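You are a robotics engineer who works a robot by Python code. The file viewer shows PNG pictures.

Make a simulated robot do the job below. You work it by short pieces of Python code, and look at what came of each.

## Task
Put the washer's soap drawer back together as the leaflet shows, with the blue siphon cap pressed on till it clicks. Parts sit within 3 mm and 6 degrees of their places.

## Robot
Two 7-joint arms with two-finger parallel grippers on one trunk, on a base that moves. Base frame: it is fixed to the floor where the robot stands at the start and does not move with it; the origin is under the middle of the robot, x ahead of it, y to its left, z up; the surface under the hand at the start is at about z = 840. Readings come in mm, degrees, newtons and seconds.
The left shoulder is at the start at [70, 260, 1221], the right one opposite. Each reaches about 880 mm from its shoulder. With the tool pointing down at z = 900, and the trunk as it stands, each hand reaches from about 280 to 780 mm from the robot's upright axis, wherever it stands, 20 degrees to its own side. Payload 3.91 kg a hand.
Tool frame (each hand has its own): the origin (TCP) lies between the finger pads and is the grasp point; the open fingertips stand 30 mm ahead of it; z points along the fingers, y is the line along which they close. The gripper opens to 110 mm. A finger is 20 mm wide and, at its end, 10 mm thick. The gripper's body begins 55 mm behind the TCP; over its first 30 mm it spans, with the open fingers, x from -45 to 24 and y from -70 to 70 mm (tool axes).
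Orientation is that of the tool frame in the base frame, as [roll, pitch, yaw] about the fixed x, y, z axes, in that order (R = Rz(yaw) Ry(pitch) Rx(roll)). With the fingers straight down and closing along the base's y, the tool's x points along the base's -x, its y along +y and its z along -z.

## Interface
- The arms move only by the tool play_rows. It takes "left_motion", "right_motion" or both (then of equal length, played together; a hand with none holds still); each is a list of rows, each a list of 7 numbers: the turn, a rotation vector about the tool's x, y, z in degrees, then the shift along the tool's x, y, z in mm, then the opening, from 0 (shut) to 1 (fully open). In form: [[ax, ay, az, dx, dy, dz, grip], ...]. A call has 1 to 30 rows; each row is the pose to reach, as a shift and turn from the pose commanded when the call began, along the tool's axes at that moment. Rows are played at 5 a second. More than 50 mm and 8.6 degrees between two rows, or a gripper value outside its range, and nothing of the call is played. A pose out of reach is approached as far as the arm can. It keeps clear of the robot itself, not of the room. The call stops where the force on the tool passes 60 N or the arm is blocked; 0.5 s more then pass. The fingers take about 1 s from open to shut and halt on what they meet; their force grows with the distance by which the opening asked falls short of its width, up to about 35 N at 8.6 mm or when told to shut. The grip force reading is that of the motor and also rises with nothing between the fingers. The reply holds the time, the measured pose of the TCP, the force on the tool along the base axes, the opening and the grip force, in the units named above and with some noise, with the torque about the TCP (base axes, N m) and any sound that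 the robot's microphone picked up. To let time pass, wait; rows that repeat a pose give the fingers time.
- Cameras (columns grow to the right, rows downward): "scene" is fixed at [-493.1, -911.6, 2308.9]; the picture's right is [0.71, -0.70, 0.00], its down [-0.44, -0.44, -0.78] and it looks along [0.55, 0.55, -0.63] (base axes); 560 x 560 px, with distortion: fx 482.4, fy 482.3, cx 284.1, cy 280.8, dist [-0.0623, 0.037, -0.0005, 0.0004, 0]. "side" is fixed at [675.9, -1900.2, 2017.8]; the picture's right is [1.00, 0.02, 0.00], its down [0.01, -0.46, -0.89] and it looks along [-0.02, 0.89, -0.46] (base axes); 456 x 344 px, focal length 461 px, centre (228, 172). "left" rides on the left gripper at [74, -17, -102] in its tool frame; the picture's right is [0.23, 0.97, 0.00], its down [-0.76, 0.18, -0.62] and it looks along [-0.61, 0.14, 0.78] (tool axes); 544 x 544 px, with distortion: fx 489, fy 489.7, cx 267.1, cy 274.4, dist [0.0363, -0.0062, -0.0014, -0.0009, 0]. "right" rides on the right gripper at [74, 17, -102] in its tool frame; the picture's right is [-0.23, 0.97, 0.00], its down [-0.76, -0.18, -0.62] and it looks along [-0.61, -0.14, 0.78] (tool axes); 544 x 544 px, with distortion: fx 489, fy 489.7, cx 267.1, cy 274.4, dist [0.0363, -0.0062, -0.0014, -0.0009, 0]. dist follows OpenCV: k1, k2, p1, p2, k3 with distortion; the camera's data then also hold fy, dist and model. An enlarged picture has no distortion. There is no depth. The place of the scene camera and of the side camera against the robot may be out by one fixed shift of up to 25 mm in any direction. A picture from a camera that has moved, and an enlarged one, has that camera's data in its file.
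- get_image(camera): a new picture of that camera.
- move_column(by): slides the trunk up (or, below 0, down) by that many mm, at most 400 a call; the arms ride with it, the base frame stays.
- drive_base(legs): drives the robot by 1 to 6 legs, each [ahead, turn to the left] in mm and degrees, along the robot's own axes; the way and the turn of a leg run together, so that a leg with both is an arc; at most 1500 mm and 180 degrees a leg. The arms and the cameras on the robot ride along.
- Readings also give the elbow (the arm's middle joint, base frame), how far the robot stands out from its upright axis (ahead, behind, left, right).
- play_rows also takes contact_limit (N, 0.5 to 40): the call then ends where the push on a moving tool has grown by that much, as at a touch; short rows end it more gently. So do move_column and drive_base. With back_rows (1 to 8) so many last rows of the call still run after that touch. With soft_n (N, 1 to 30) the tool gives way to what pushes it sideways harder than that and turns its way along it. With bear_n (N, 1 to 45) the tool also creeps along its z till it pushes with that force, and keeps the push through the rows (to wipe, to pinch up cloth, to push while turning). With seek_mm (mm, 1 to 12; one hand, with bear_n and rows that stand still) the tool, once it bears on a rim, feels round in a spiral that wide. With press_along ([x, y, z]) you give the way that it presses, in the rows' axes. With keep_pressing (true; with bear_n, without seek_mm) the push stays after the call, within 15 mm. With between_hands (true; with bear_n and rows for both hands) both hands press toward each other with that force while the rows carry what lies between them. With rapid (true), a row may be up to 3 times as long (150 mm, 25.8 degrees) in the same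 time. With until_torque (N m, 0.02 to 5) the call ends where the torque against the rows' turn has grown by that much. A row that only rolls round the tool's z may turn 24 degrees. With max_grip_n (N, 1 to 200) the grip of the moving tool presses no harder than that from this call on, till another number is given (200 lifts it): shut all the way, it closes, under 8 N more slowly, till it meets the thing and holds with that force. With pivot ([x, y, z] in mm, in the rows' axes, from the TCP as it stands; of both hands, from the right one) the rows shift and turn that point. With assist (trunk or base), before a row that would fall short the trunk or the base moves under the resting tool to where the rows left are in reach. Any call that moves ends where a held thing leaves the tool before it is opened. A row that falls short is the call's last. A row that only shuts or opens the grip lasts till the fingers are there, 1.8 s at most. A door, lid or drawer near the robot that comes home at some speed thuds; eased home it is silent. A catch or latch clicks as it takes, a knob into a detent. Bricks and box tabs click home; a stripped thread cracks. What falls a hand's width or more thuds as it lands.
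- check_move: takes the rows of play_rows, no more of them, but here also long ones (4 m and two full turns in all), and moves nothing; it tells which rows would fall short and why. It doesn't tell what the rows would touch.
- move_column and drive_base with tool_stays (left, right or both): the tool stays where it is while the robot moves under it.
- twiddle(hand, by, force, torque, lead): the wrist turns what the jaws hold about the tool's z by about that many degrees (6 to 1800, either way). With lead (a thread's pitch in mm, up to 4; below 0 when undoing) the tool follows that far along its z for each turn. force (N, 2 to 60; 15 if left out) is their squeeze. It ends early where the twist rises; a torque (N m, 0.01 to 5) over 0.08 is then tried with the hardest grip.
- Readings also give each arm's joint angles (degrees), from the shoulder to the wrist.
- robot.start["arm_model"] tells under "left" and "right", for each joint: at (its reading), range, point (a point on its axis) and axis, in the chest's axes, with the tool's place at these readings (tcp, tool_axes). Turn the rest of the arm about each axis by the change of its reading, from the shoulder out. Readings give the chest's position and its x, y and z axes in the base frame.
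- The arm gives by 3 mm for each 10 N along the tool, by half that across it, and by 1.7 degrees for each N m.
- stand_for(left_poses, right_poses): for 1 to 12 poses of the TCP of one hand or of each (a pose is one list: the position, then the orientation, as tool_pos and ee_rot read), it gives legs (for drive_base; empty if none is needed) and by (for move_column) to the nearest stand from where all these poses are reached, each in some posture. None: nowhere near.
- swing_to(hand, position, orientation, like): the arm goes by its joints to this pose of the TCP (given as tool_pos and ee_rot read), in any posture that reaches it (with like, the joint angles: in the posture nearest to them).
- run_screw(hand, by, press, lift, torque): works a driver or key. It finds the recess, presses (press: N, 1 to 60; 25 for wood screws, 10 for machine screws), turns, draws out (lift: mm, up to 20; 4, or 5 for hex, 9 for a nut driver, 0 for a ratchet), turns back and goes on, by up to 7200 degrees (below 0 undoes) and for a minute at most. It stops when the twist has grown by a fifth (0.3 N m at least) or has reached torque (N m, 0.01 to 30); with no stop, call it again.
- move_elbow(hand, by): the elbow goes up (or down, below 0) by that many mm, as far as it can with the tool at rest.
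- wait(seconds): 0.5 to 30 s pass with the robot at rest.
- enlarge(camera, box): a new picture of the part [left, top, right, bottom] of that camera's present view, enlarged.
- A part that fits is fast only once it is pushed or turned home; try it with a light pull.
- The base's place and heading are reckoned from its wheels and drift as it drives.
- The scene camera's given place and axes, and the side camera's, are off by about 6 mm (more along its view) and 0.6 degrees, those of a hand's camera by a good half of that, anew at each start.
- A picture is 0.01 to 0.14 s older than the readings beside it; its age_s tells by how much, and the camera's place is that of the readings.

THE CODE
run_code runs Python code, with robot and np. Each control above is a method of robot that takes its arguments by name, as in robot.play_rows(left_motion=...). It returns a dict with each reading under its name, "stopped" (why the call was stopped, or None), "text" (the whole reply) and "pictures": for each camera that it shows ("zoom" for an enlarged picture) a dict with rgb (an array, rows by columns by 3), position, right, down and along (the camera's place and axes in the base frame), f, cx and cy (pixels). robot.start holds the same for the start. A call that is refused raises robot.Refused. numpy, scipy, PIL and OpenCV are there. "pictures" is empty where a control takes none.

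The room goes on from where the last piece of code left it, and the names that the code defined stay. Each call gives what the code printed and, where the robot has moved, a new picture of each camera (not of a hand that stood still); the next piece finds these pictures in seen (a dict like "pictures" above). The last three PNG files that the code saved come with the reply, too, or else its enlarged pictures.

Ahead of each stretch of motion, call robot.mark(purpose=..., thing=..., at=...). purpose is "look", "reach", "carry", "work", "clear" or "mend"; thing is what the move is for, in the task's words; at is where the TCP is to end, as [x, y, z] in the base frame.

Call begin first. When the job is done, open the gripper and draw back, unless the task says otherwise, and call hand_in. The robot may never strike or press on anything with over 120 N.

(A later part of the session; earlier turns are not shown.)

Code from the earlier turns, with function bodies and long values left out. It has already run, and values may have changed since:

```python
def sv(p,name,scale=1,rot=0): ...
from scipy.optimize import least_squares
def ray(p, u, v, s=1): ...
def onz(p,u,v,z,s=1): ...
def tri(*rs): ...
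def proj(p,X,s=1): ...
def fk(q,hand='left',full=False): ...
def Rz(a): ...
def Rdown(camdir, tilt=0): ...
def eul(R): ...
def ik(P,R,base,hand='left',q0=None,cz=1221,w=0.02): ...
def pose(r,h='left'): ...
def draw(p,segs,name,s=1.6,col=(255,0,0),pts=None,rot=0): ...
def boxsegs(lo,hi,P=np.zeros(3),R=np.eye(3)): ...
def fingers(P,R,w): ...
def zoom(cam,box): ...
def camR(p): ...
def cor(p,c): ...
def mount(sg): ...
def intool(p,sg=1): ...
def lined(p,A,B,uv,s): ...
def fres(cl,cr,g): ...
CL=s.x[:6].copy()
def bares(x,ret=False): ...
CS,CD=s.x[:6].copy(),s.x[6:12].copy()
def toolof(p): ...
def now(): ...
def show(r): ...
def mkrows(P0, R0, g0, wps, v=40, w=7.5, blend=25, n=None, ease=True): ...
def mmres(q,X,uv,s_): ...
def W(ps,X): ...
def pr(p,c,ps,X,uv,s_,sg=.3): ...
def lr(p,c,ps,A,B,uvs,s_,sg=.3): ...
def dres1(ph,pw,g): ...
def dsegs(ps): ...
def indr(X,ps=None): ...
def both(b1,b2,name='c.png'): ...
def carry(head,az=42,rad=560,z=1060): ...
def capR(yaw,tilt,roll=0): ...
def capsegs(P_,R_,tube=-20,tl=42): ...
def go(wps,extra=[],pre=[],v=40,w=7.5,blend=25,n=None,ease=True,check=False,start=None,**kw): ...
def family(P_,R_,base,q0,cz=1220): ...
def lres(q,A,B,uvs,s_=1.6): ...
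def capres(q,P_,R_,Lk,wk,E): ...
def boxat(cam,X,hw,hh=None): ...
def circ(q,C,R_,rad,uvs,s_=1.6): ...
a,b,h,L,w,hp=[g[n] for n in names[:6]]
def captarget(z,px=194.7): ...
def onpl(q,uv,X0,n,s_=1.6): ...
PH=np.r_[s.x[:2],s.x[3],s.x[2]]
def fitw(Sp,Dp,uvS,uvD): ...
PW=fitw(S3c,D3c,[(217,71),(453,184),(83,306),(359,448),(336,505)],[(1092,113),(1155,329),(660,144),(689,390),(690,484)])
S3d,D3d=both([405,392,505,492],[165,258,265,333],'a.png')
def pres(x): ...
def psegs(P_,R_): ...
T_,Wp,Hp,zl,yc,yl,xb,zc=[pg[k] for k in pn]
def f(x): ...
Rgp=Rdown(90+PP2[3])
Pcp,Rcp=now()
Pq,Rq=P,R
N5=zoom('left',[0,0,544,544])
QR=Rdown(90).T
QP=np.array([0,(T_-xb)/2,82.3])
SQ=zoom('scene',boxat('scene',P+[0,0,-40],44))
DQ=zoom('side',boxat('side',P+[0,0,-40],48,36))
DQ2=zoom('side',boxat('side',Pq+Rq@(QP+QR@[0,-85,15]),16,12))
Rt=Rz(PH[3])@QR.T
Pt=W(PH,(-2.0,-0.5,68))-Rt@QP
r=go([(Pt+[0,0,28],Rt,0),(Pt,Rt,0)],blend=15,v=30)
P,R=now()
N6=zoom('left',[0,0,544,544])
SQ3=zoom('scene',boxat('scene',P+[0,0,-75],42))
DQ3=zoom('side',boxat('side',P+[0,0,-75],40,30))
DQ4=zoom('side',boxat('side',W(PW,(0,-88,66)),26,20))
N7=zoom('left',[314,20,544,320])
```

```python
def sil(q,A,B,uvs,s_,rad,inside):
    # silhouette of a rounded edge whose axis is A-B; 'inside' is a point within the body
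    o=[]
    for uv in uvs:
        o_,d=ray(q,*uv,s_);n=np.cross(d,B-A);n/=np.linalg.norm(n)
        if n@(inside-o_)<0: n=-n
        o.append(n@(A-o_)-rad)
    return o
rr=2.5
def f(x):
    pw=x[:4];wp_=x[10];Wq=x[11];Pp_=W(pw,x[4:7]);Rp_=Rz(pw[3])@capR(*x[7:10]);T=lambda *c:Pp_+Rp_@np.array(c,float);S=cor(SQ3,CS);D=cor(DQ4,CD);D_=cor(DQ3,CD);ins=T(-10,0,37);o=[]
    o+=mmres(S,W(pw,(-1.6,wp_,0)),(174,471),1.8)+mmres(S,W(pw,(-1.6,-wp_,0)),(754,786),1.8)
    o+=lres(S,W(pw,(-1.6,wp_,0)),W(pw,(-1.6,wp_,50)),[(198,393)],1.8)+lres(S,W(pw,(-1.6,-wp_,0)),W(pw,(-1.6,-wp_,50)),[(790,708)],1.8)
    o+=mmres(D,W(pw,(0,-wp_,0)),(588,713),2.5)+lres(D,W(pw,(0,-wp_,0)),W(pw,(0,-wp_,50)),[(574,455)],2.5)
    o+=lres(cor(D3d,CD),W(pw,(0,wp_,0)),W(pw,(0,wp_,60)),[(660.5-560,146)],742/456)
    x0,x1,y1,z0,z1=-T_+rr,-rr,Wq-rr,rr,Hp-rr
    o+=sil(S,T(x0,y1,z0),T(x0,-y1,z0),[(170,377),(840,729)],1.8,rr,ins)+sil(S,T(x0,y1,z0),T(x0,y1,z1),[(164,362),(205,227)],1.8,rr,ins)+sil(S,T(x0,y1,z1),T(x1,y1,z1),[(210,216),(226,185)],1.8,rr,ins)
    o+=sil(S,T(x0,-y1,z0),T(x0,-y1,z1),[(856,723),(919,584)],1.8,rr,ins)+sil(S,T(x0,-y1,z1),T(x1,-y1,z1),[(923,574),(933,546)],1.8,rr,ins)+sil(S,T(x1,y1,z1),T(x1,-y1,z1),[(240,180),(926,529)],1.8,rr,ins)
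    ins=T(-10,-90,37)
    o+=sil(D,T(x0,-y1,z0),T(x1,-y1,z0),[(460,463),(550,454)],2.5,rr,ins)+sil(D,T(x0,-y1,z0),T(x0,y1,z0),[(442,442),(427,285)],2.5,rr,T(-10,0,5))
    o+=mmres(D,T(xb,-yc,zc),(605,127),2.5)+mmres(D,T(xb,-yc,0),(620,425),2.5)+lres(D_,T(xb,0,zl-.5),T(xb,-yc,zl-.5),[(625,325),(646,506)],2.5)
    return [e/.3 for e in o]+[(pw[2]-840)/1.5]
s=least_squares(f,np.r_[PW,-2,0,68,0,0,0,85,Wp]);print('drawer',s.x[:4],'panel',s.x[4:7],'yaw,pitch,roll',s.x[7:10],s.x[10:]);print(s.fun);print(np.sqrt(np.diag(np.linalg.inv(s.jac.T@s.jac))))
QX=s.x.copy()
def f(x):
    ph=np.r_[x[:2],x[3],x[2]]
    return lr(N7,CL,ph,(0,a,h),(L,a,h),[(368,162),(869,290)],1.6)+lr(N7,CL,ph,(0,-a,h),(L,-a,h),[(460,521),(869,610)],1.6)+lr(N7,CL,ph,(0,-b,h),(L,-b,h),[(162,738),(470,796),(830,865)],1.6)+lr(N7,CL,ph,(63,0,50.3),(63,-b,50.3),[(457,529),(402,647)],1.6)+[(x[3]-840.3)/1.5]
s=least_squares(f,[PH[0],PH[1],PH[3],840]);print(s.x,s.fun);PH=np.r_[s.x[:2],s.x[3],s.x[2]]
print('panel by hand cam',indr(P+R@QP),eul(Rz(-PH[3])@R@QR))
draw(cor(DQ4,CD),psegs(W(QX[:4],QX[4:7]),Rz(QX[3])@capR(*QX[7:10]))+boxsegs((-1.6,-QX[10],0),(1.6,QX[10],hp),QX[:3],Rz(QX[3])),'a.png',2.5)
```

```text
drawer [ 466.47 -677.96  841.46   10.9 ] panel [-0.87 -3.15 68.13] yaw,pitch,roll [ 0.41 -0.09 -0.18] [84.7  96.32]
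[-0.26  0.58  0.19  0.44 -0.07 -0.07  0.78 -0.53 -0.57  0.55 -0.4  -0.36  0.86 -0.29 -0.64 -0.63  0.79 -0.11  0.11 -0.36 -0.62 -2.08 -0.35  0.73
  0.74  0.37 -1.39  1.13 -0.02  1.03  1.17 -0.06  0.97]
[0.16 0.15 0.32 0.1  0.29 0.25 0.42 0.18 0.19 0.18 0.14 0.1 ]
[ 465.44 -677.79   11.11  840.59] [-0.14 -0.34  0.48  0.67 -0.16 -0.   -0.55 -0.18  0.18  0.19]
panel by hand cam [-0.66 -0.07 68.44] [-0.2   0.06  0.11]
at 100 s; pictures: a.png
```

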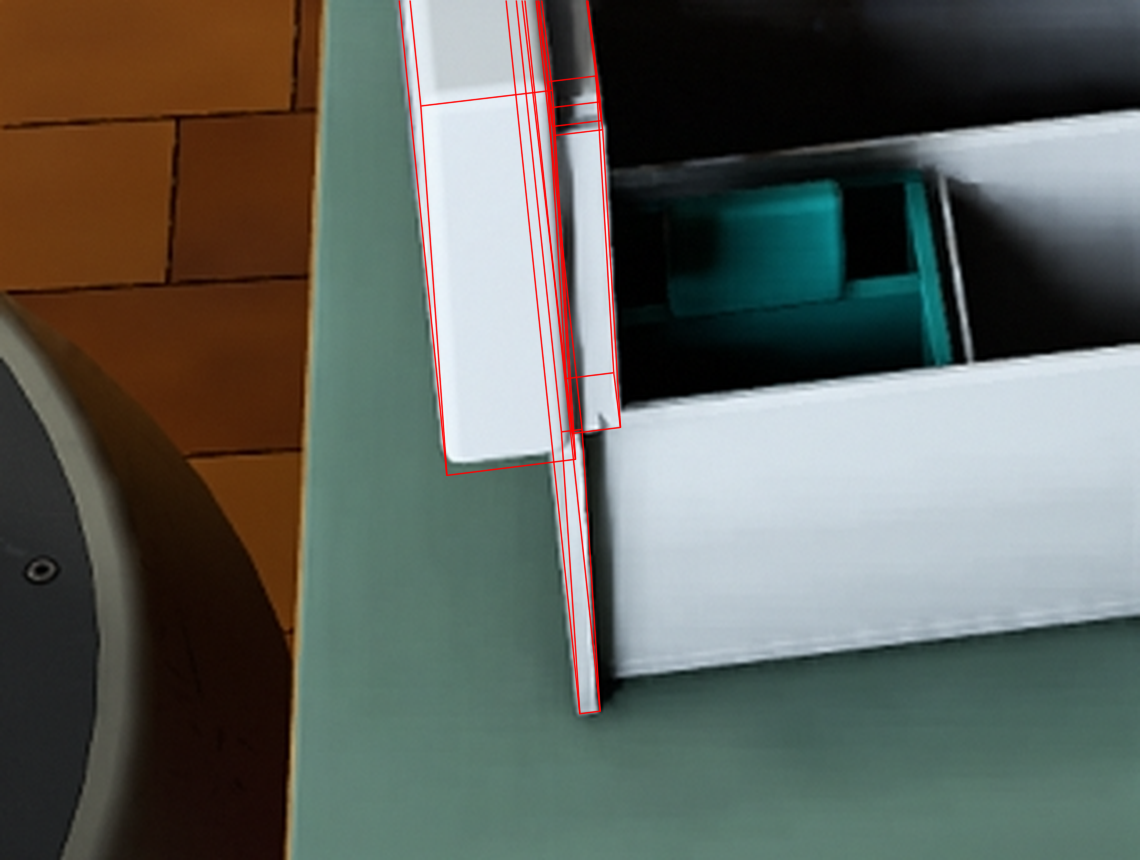

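```python
q=cor(intool(N7),CL)
A_,B_=[onz(q,*uv,82.3-zl+.5,1.6) for uv in[(428,0),(115,869)]];print(A_,B_)
yin=-np.degrees(np.arctan2(A_[1]-B_[1],A_[0]-B_[0]));print('in-hand yaw',yin)
dy=-np.mean([QX[7],-0.2+yin]);print('turn',dy)
d=Rz(PH[3])@[-1.7,2.9,0]
r=go([(P+d+[0,0,-6.5],Rz(dy)@R,0)],n=3,ease=False,blend=.01)
SQ5=zoom('scene',boxat('scene',P+[0,0,-75],42));DQ5=zoom('side',boxat('side',W(PW,(0,-88,66)),26,20));sv(SQ5,'a.png',1.8);sv(DQ5,'b.png',2.5)
PQ=P.copy()
```

```text
[54.71 13.75 19.  ] [-37.22  13.61  19.  ]
in-hand yaw -0.08477493899377633
turn -0.06319172394999378
t 101.3 stop None pos [457.9, -677.4, 985.4] rot [180.0, 0.1, 101.3] F [-0.5, 0.5, -1.3] T [-0.03, 0.02, 0.01] open 26.4 35.4 q [109.5, 29.7, -119.5, 95.0, -68.9, 15.0, 148.6]
    left joints allow a turn about the tool's z of: [330.0, -20.0]
    robot x, y, heading: [46.6, -215.7, -73.7]
    chest position: [49.4, -215.4, 1221.9]
   now [ 455.56 -678.15  983.59] [179.93   0.28 101.13] err [-1.02 -1.77 -1.25]
at 101 s; pictures: scene, left, side, a.png, b.png
```

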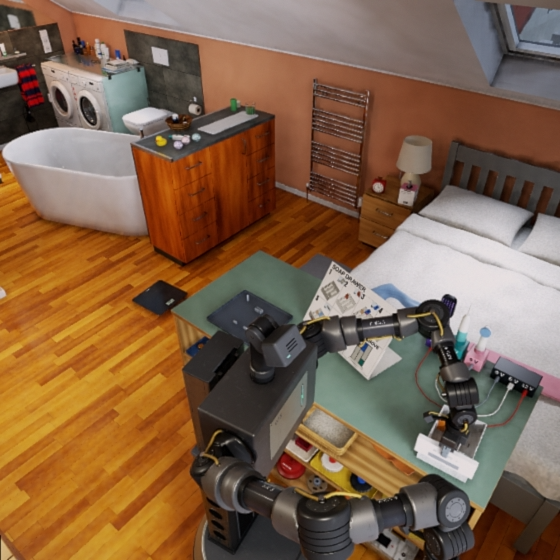

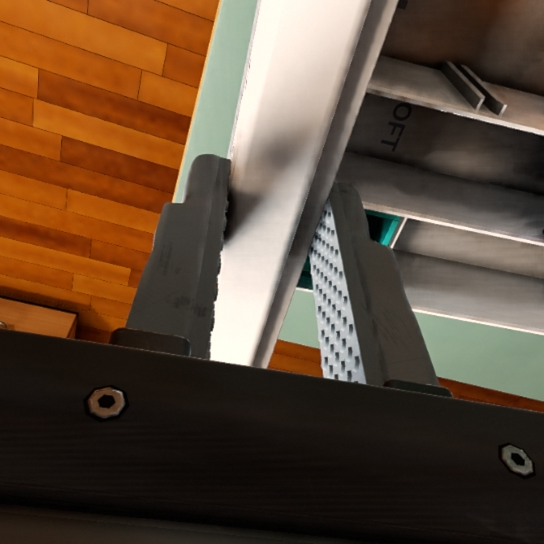

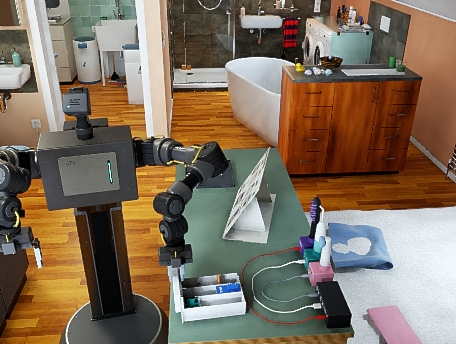

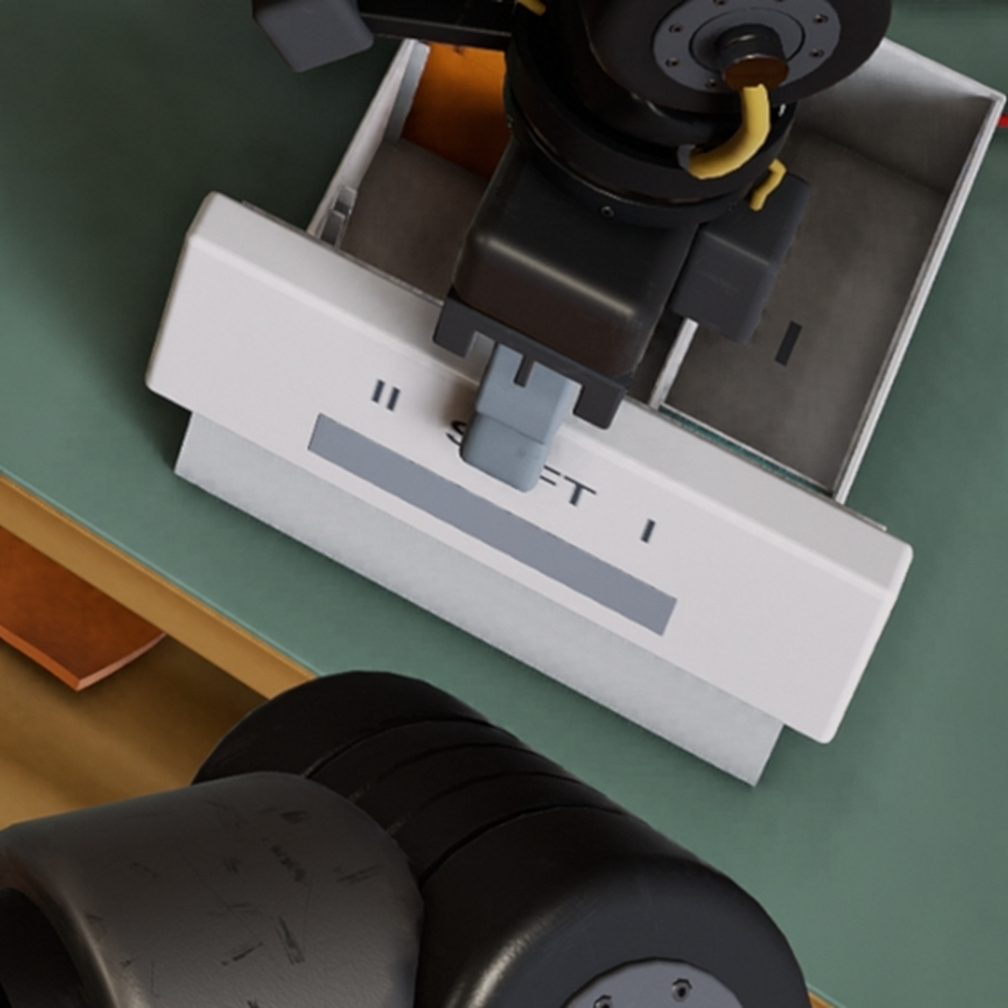

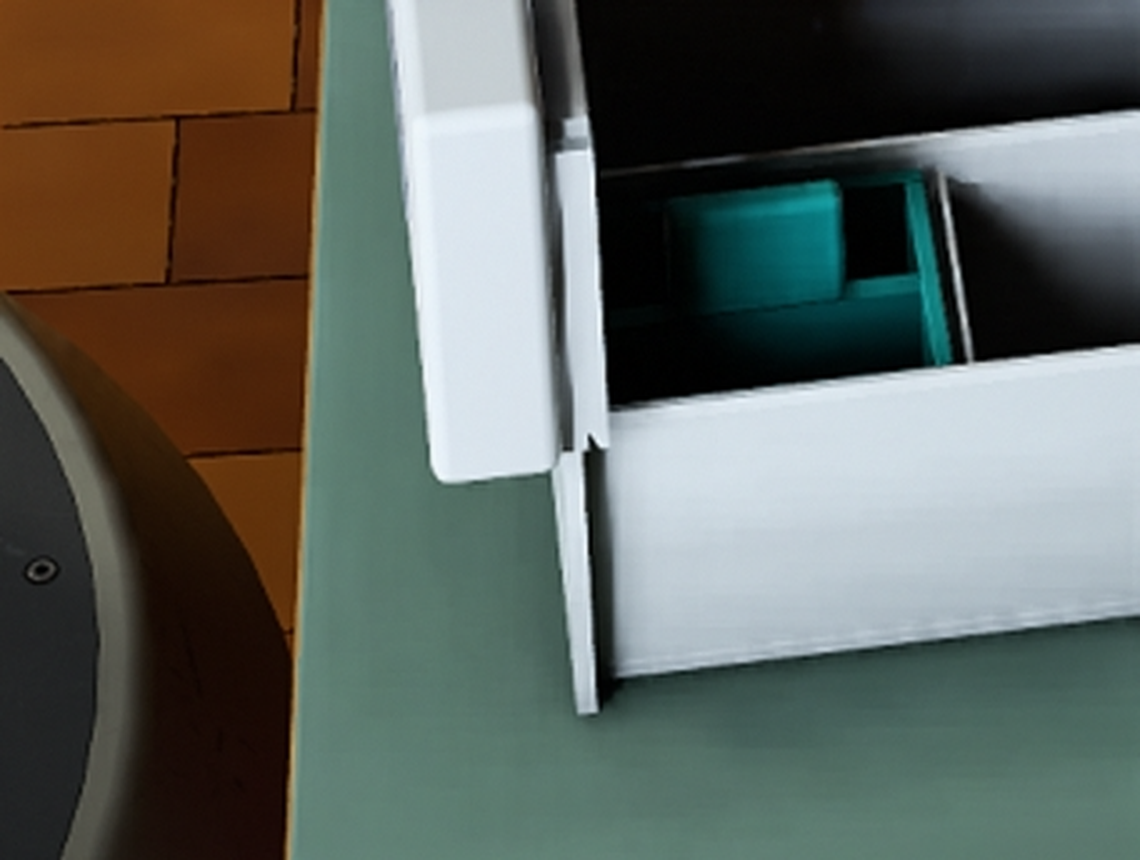

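```python
P,R=now()
robot.mark(purpose='carry',thing='front panel',at=[457,-677,923])
r=go([(P+[0,0,-66],R,0)],v=5,blend=.1,contact_limit=7)
P2,R2=now();print(P2-P)
SQ6=zoom('scene',boxat('scene',PQ+[0,0,-75],42));DQ6=zoom('side',boxat('side',W(PW,(0,0,50)),40,30));sv(SQ6,'a.png',1.8);sv(DQ6,'b.png',2.5)
```

```text
t 105.0 stop stopped in row 15 (left hand): the force on the tool changed by as much as was asked; the commanded pose now lies on the row's line, as far along as the tool got pos [456.6, -678.8, 924.0] rot [-180.0, -0.1, 101.2] F [0.2, -0.3, 0.3] T [-0.09, -0.04, 0.02] open 26.4 35.3 q [102.9, 28.7, -121.5, 92.4, -64.5, 10.4, 147.8]
    left joints allow a turn about the tool's z of: [330.0, -30.0]
    robot x, y, heading: [46.6, -215.7, -73.7]
    chest position: [49.3, -215.4, 1221.6]
    stopped in row 15 (left hand): the force on the tool changed by as much as was asked; the commanded pose now lies on the row's line, as far along as the tool got
   now [ 456.92 -678.14  922.29] [179.96  -0.09 101.25] err [1.36 0.01 4.7 ]
[  1.36   0.01 -61.3 ]
at 105 s; pictures: scene, left, side, a.png, b.png
```

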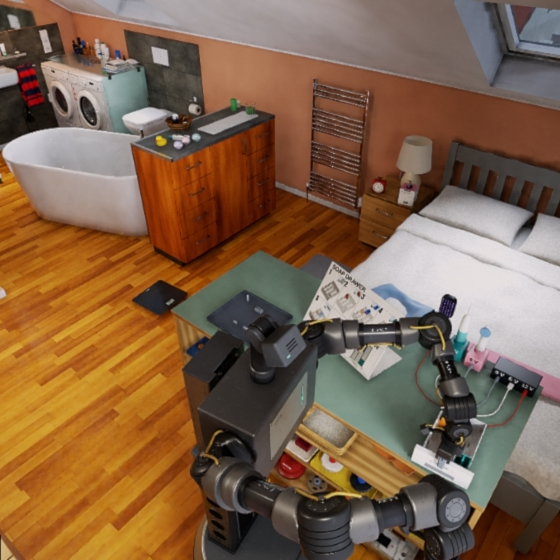

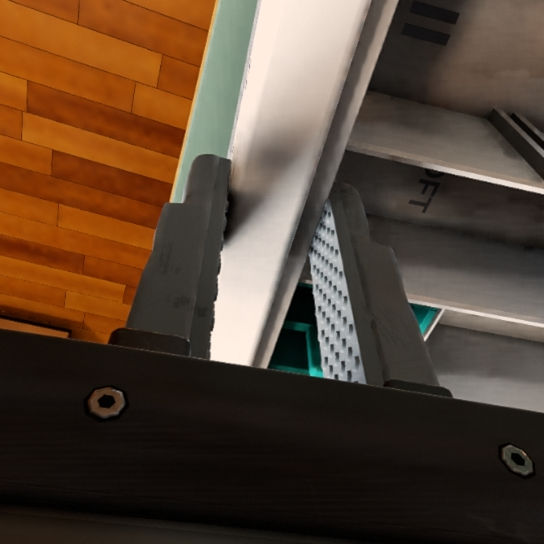

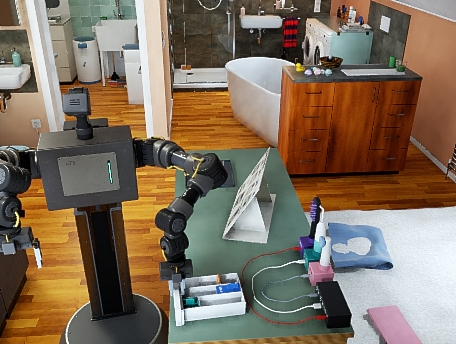

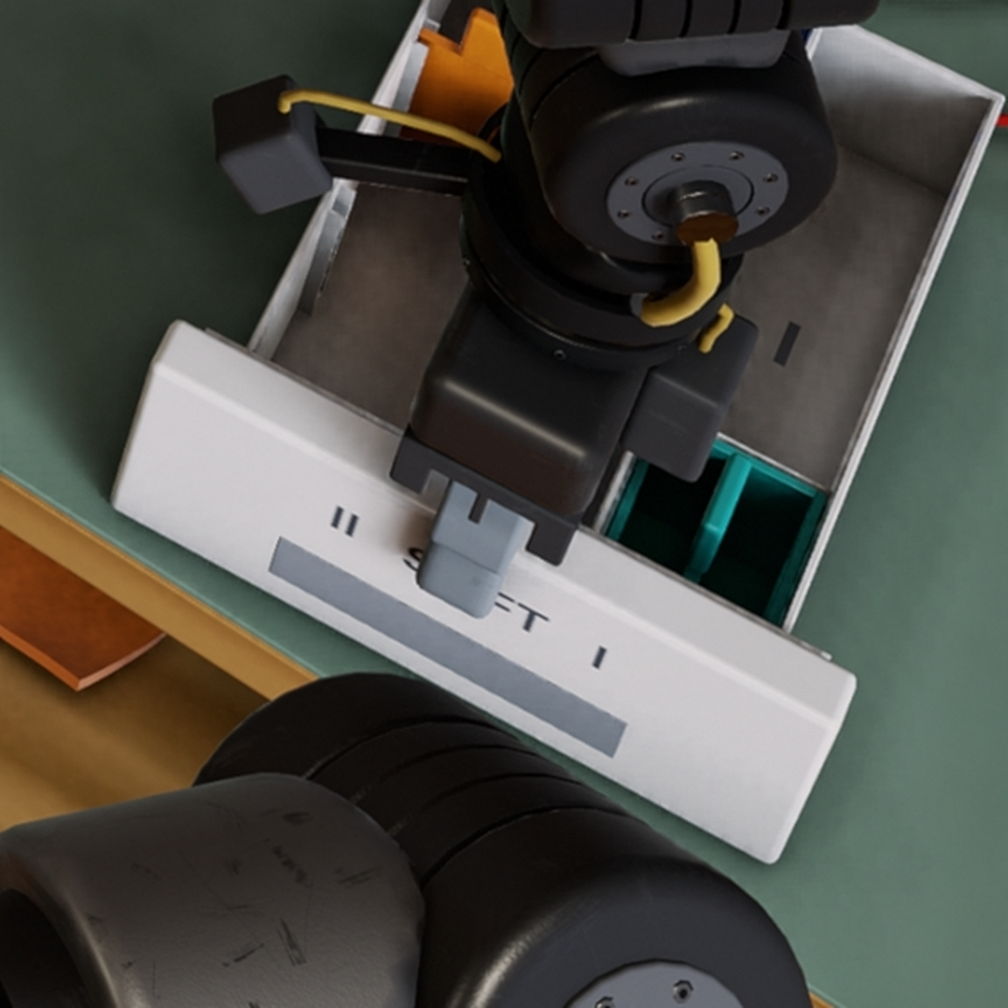

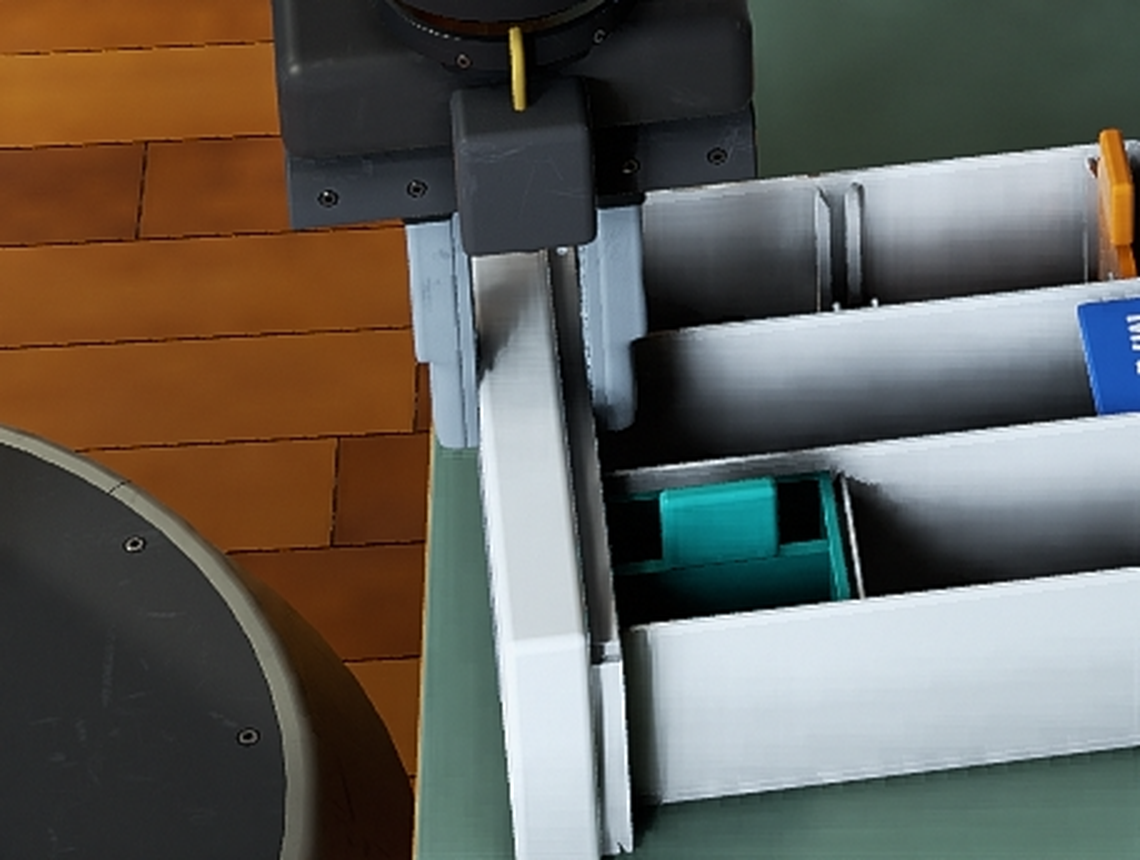

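```python
DQ7=zoom('side',boxat('side',W(PW,(0,-88,66)),26,20))
draw(cor(DQ7,CD),psegs(W(QX[:4],(-2.2,0,0)),Rz(QX[3])),'a.png',2.5)
draw(cor(SQ6,CS),psegs(W(QX[:4],(-2.2,0,0)),Rz(QX[3])),'b.png',1.8)
```

```text
at 105 s; pictures: a.png, b.png
```

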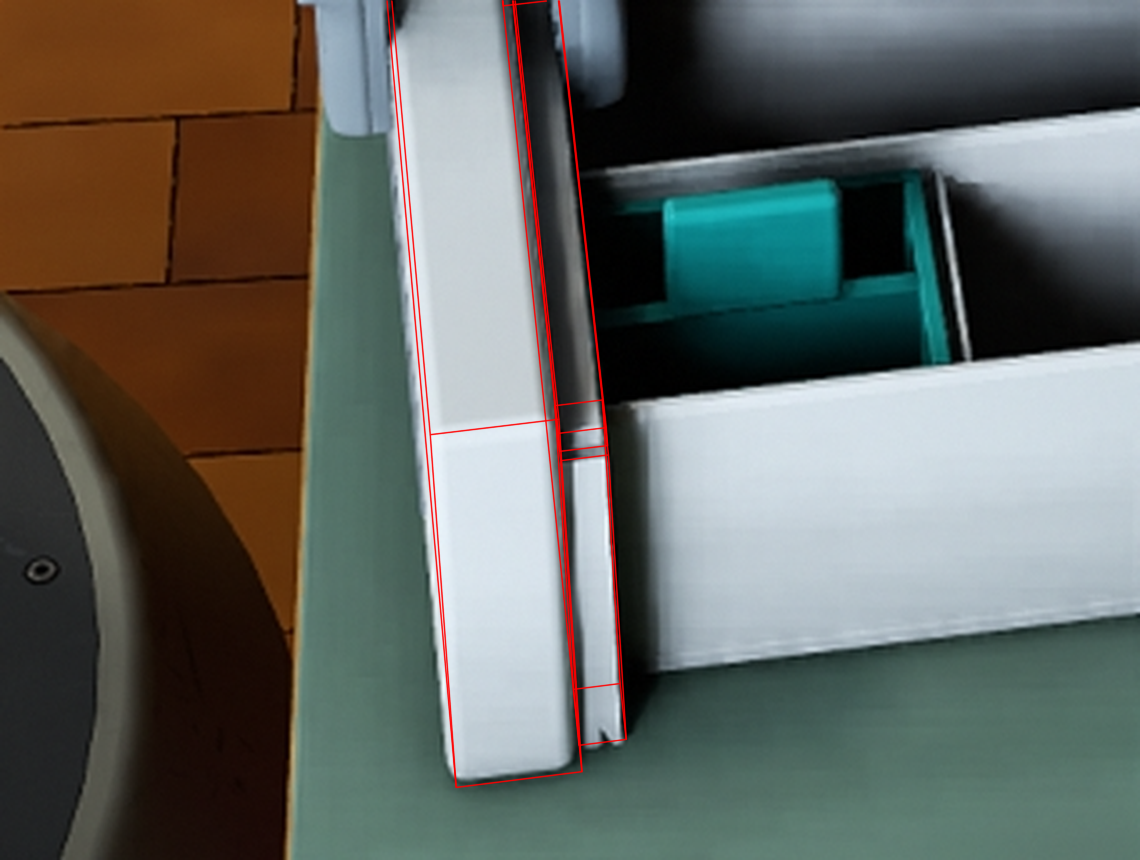

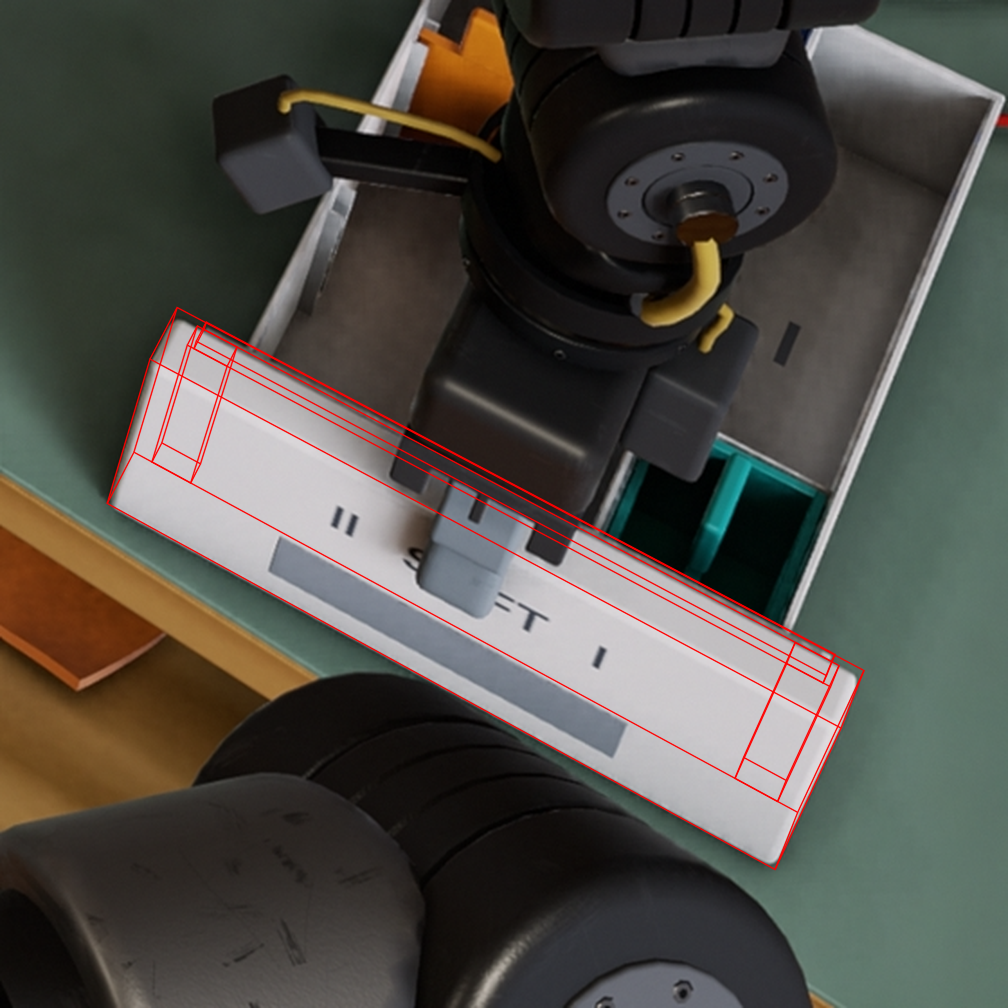

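```python
P,R=now()
robot.mark(purpose='clear',thing='front panel',at=[490,-560,1090])
r=go([(P+[0,0,55],R,.5),([490,-560,1090],R,1.0)],pre=[.4])
SF=zoom('scene',[400,395,500,495]);DF=zoom('side',[162,262,262,337]);LF=zoom('left',[100,0,544,400])
sv(SF,'a.png',1.7);sv(DF,'b.png',2.2);sv(LF,'c.png',1.7)
```

```text
t 107.9 stop None pos [488.1, -559.3, 1091.9] rot [179.9, -0.1, 101.1] F [0.1, 0.7, -0.5] T [0.01, 0.04, 0.01] open 109.7 0.1 q [130.9, 44.3, -122.7, 119.4, -74.2, 23.5, 154.9]
    left joints allow a turn about the tool's z of: [330.0, -10.0]
    robot x, y, heading: [46.6, -215.7, -73.7]
    chest position: [49.2, -215.4, 1221.6]
   now [ 488.5  -558.82 1088.78] [179.97  -0.18 101.02] err [-1.5   1.18 -1.22]
at 108 s; pictures: scene, left, side, a.png, b.png, c.png
```

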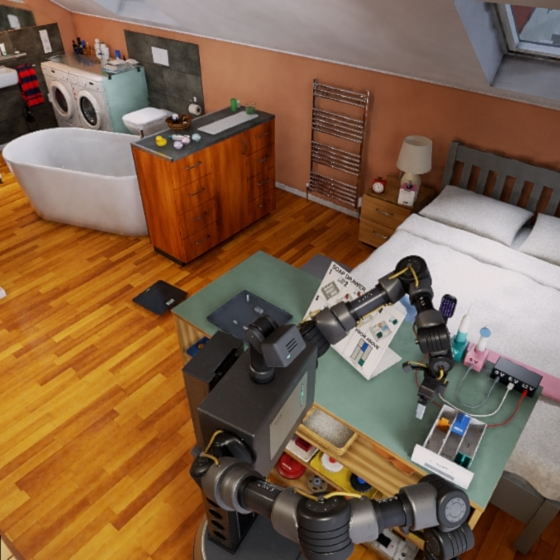

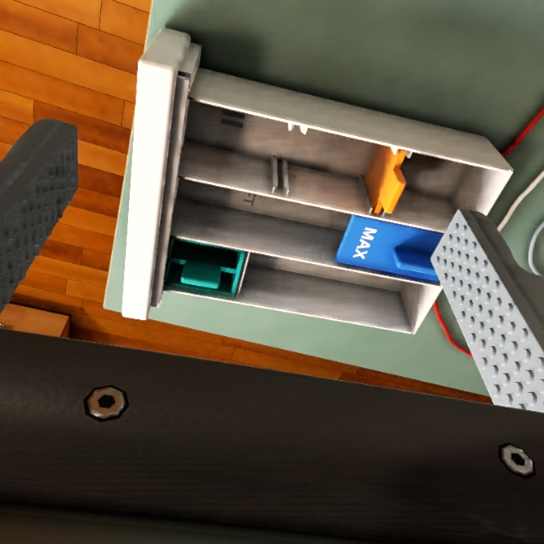

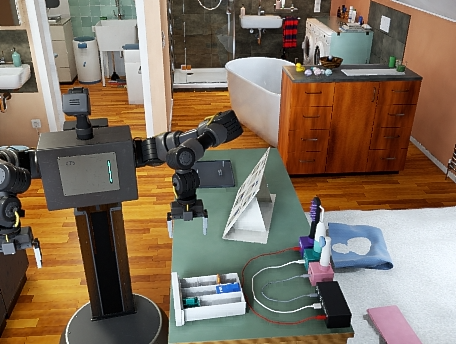

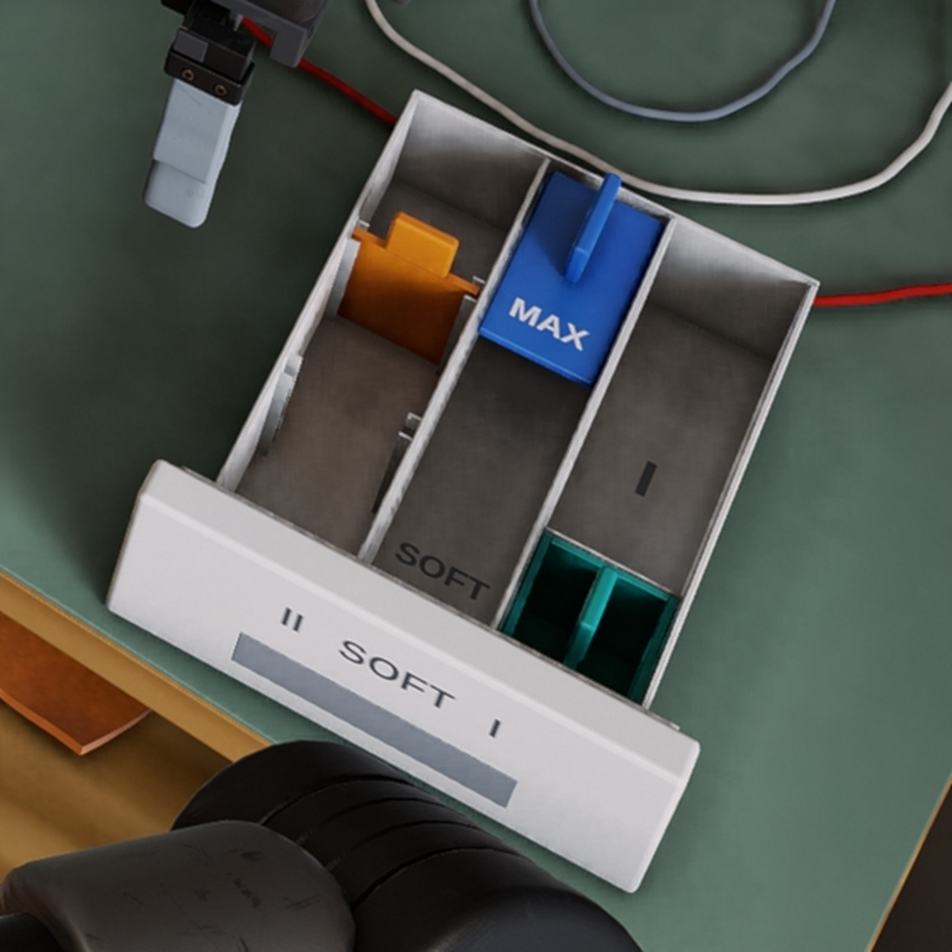

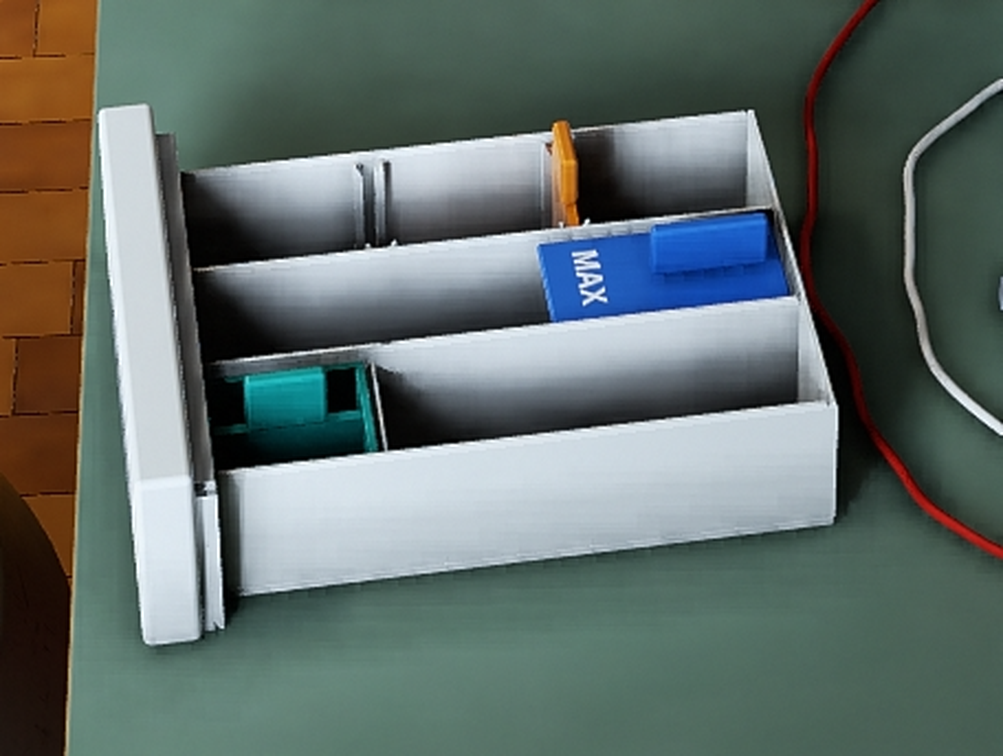

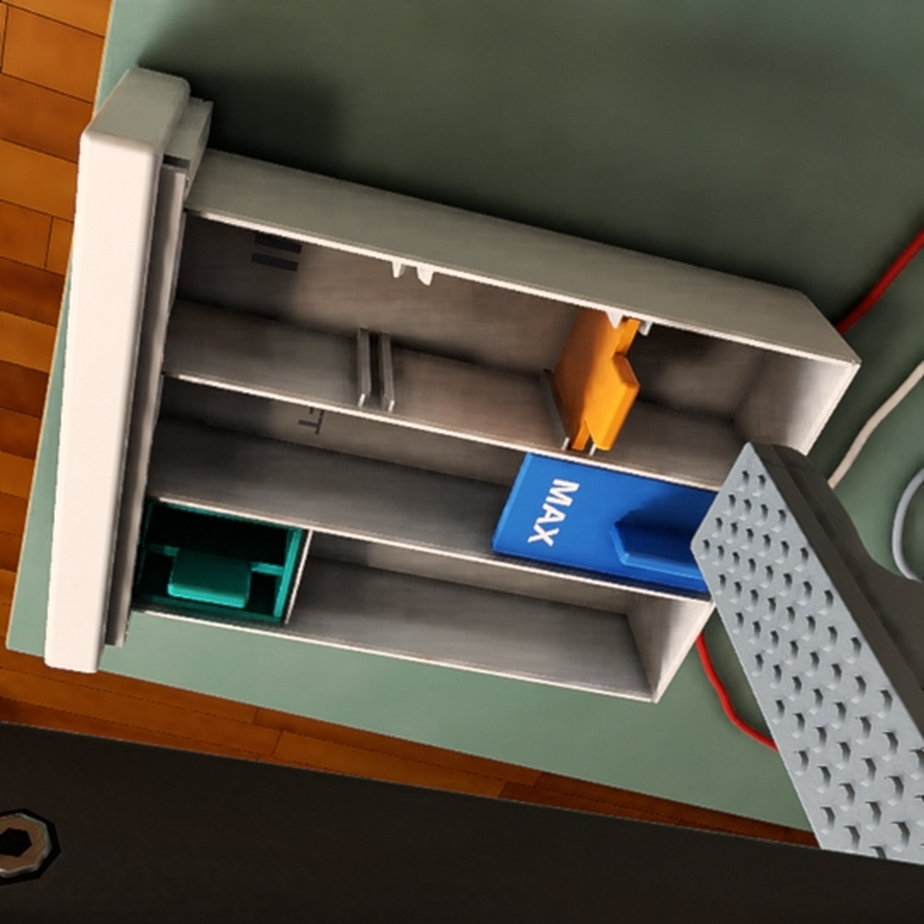

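Request:
hand_in()

```text
Handed in.
```

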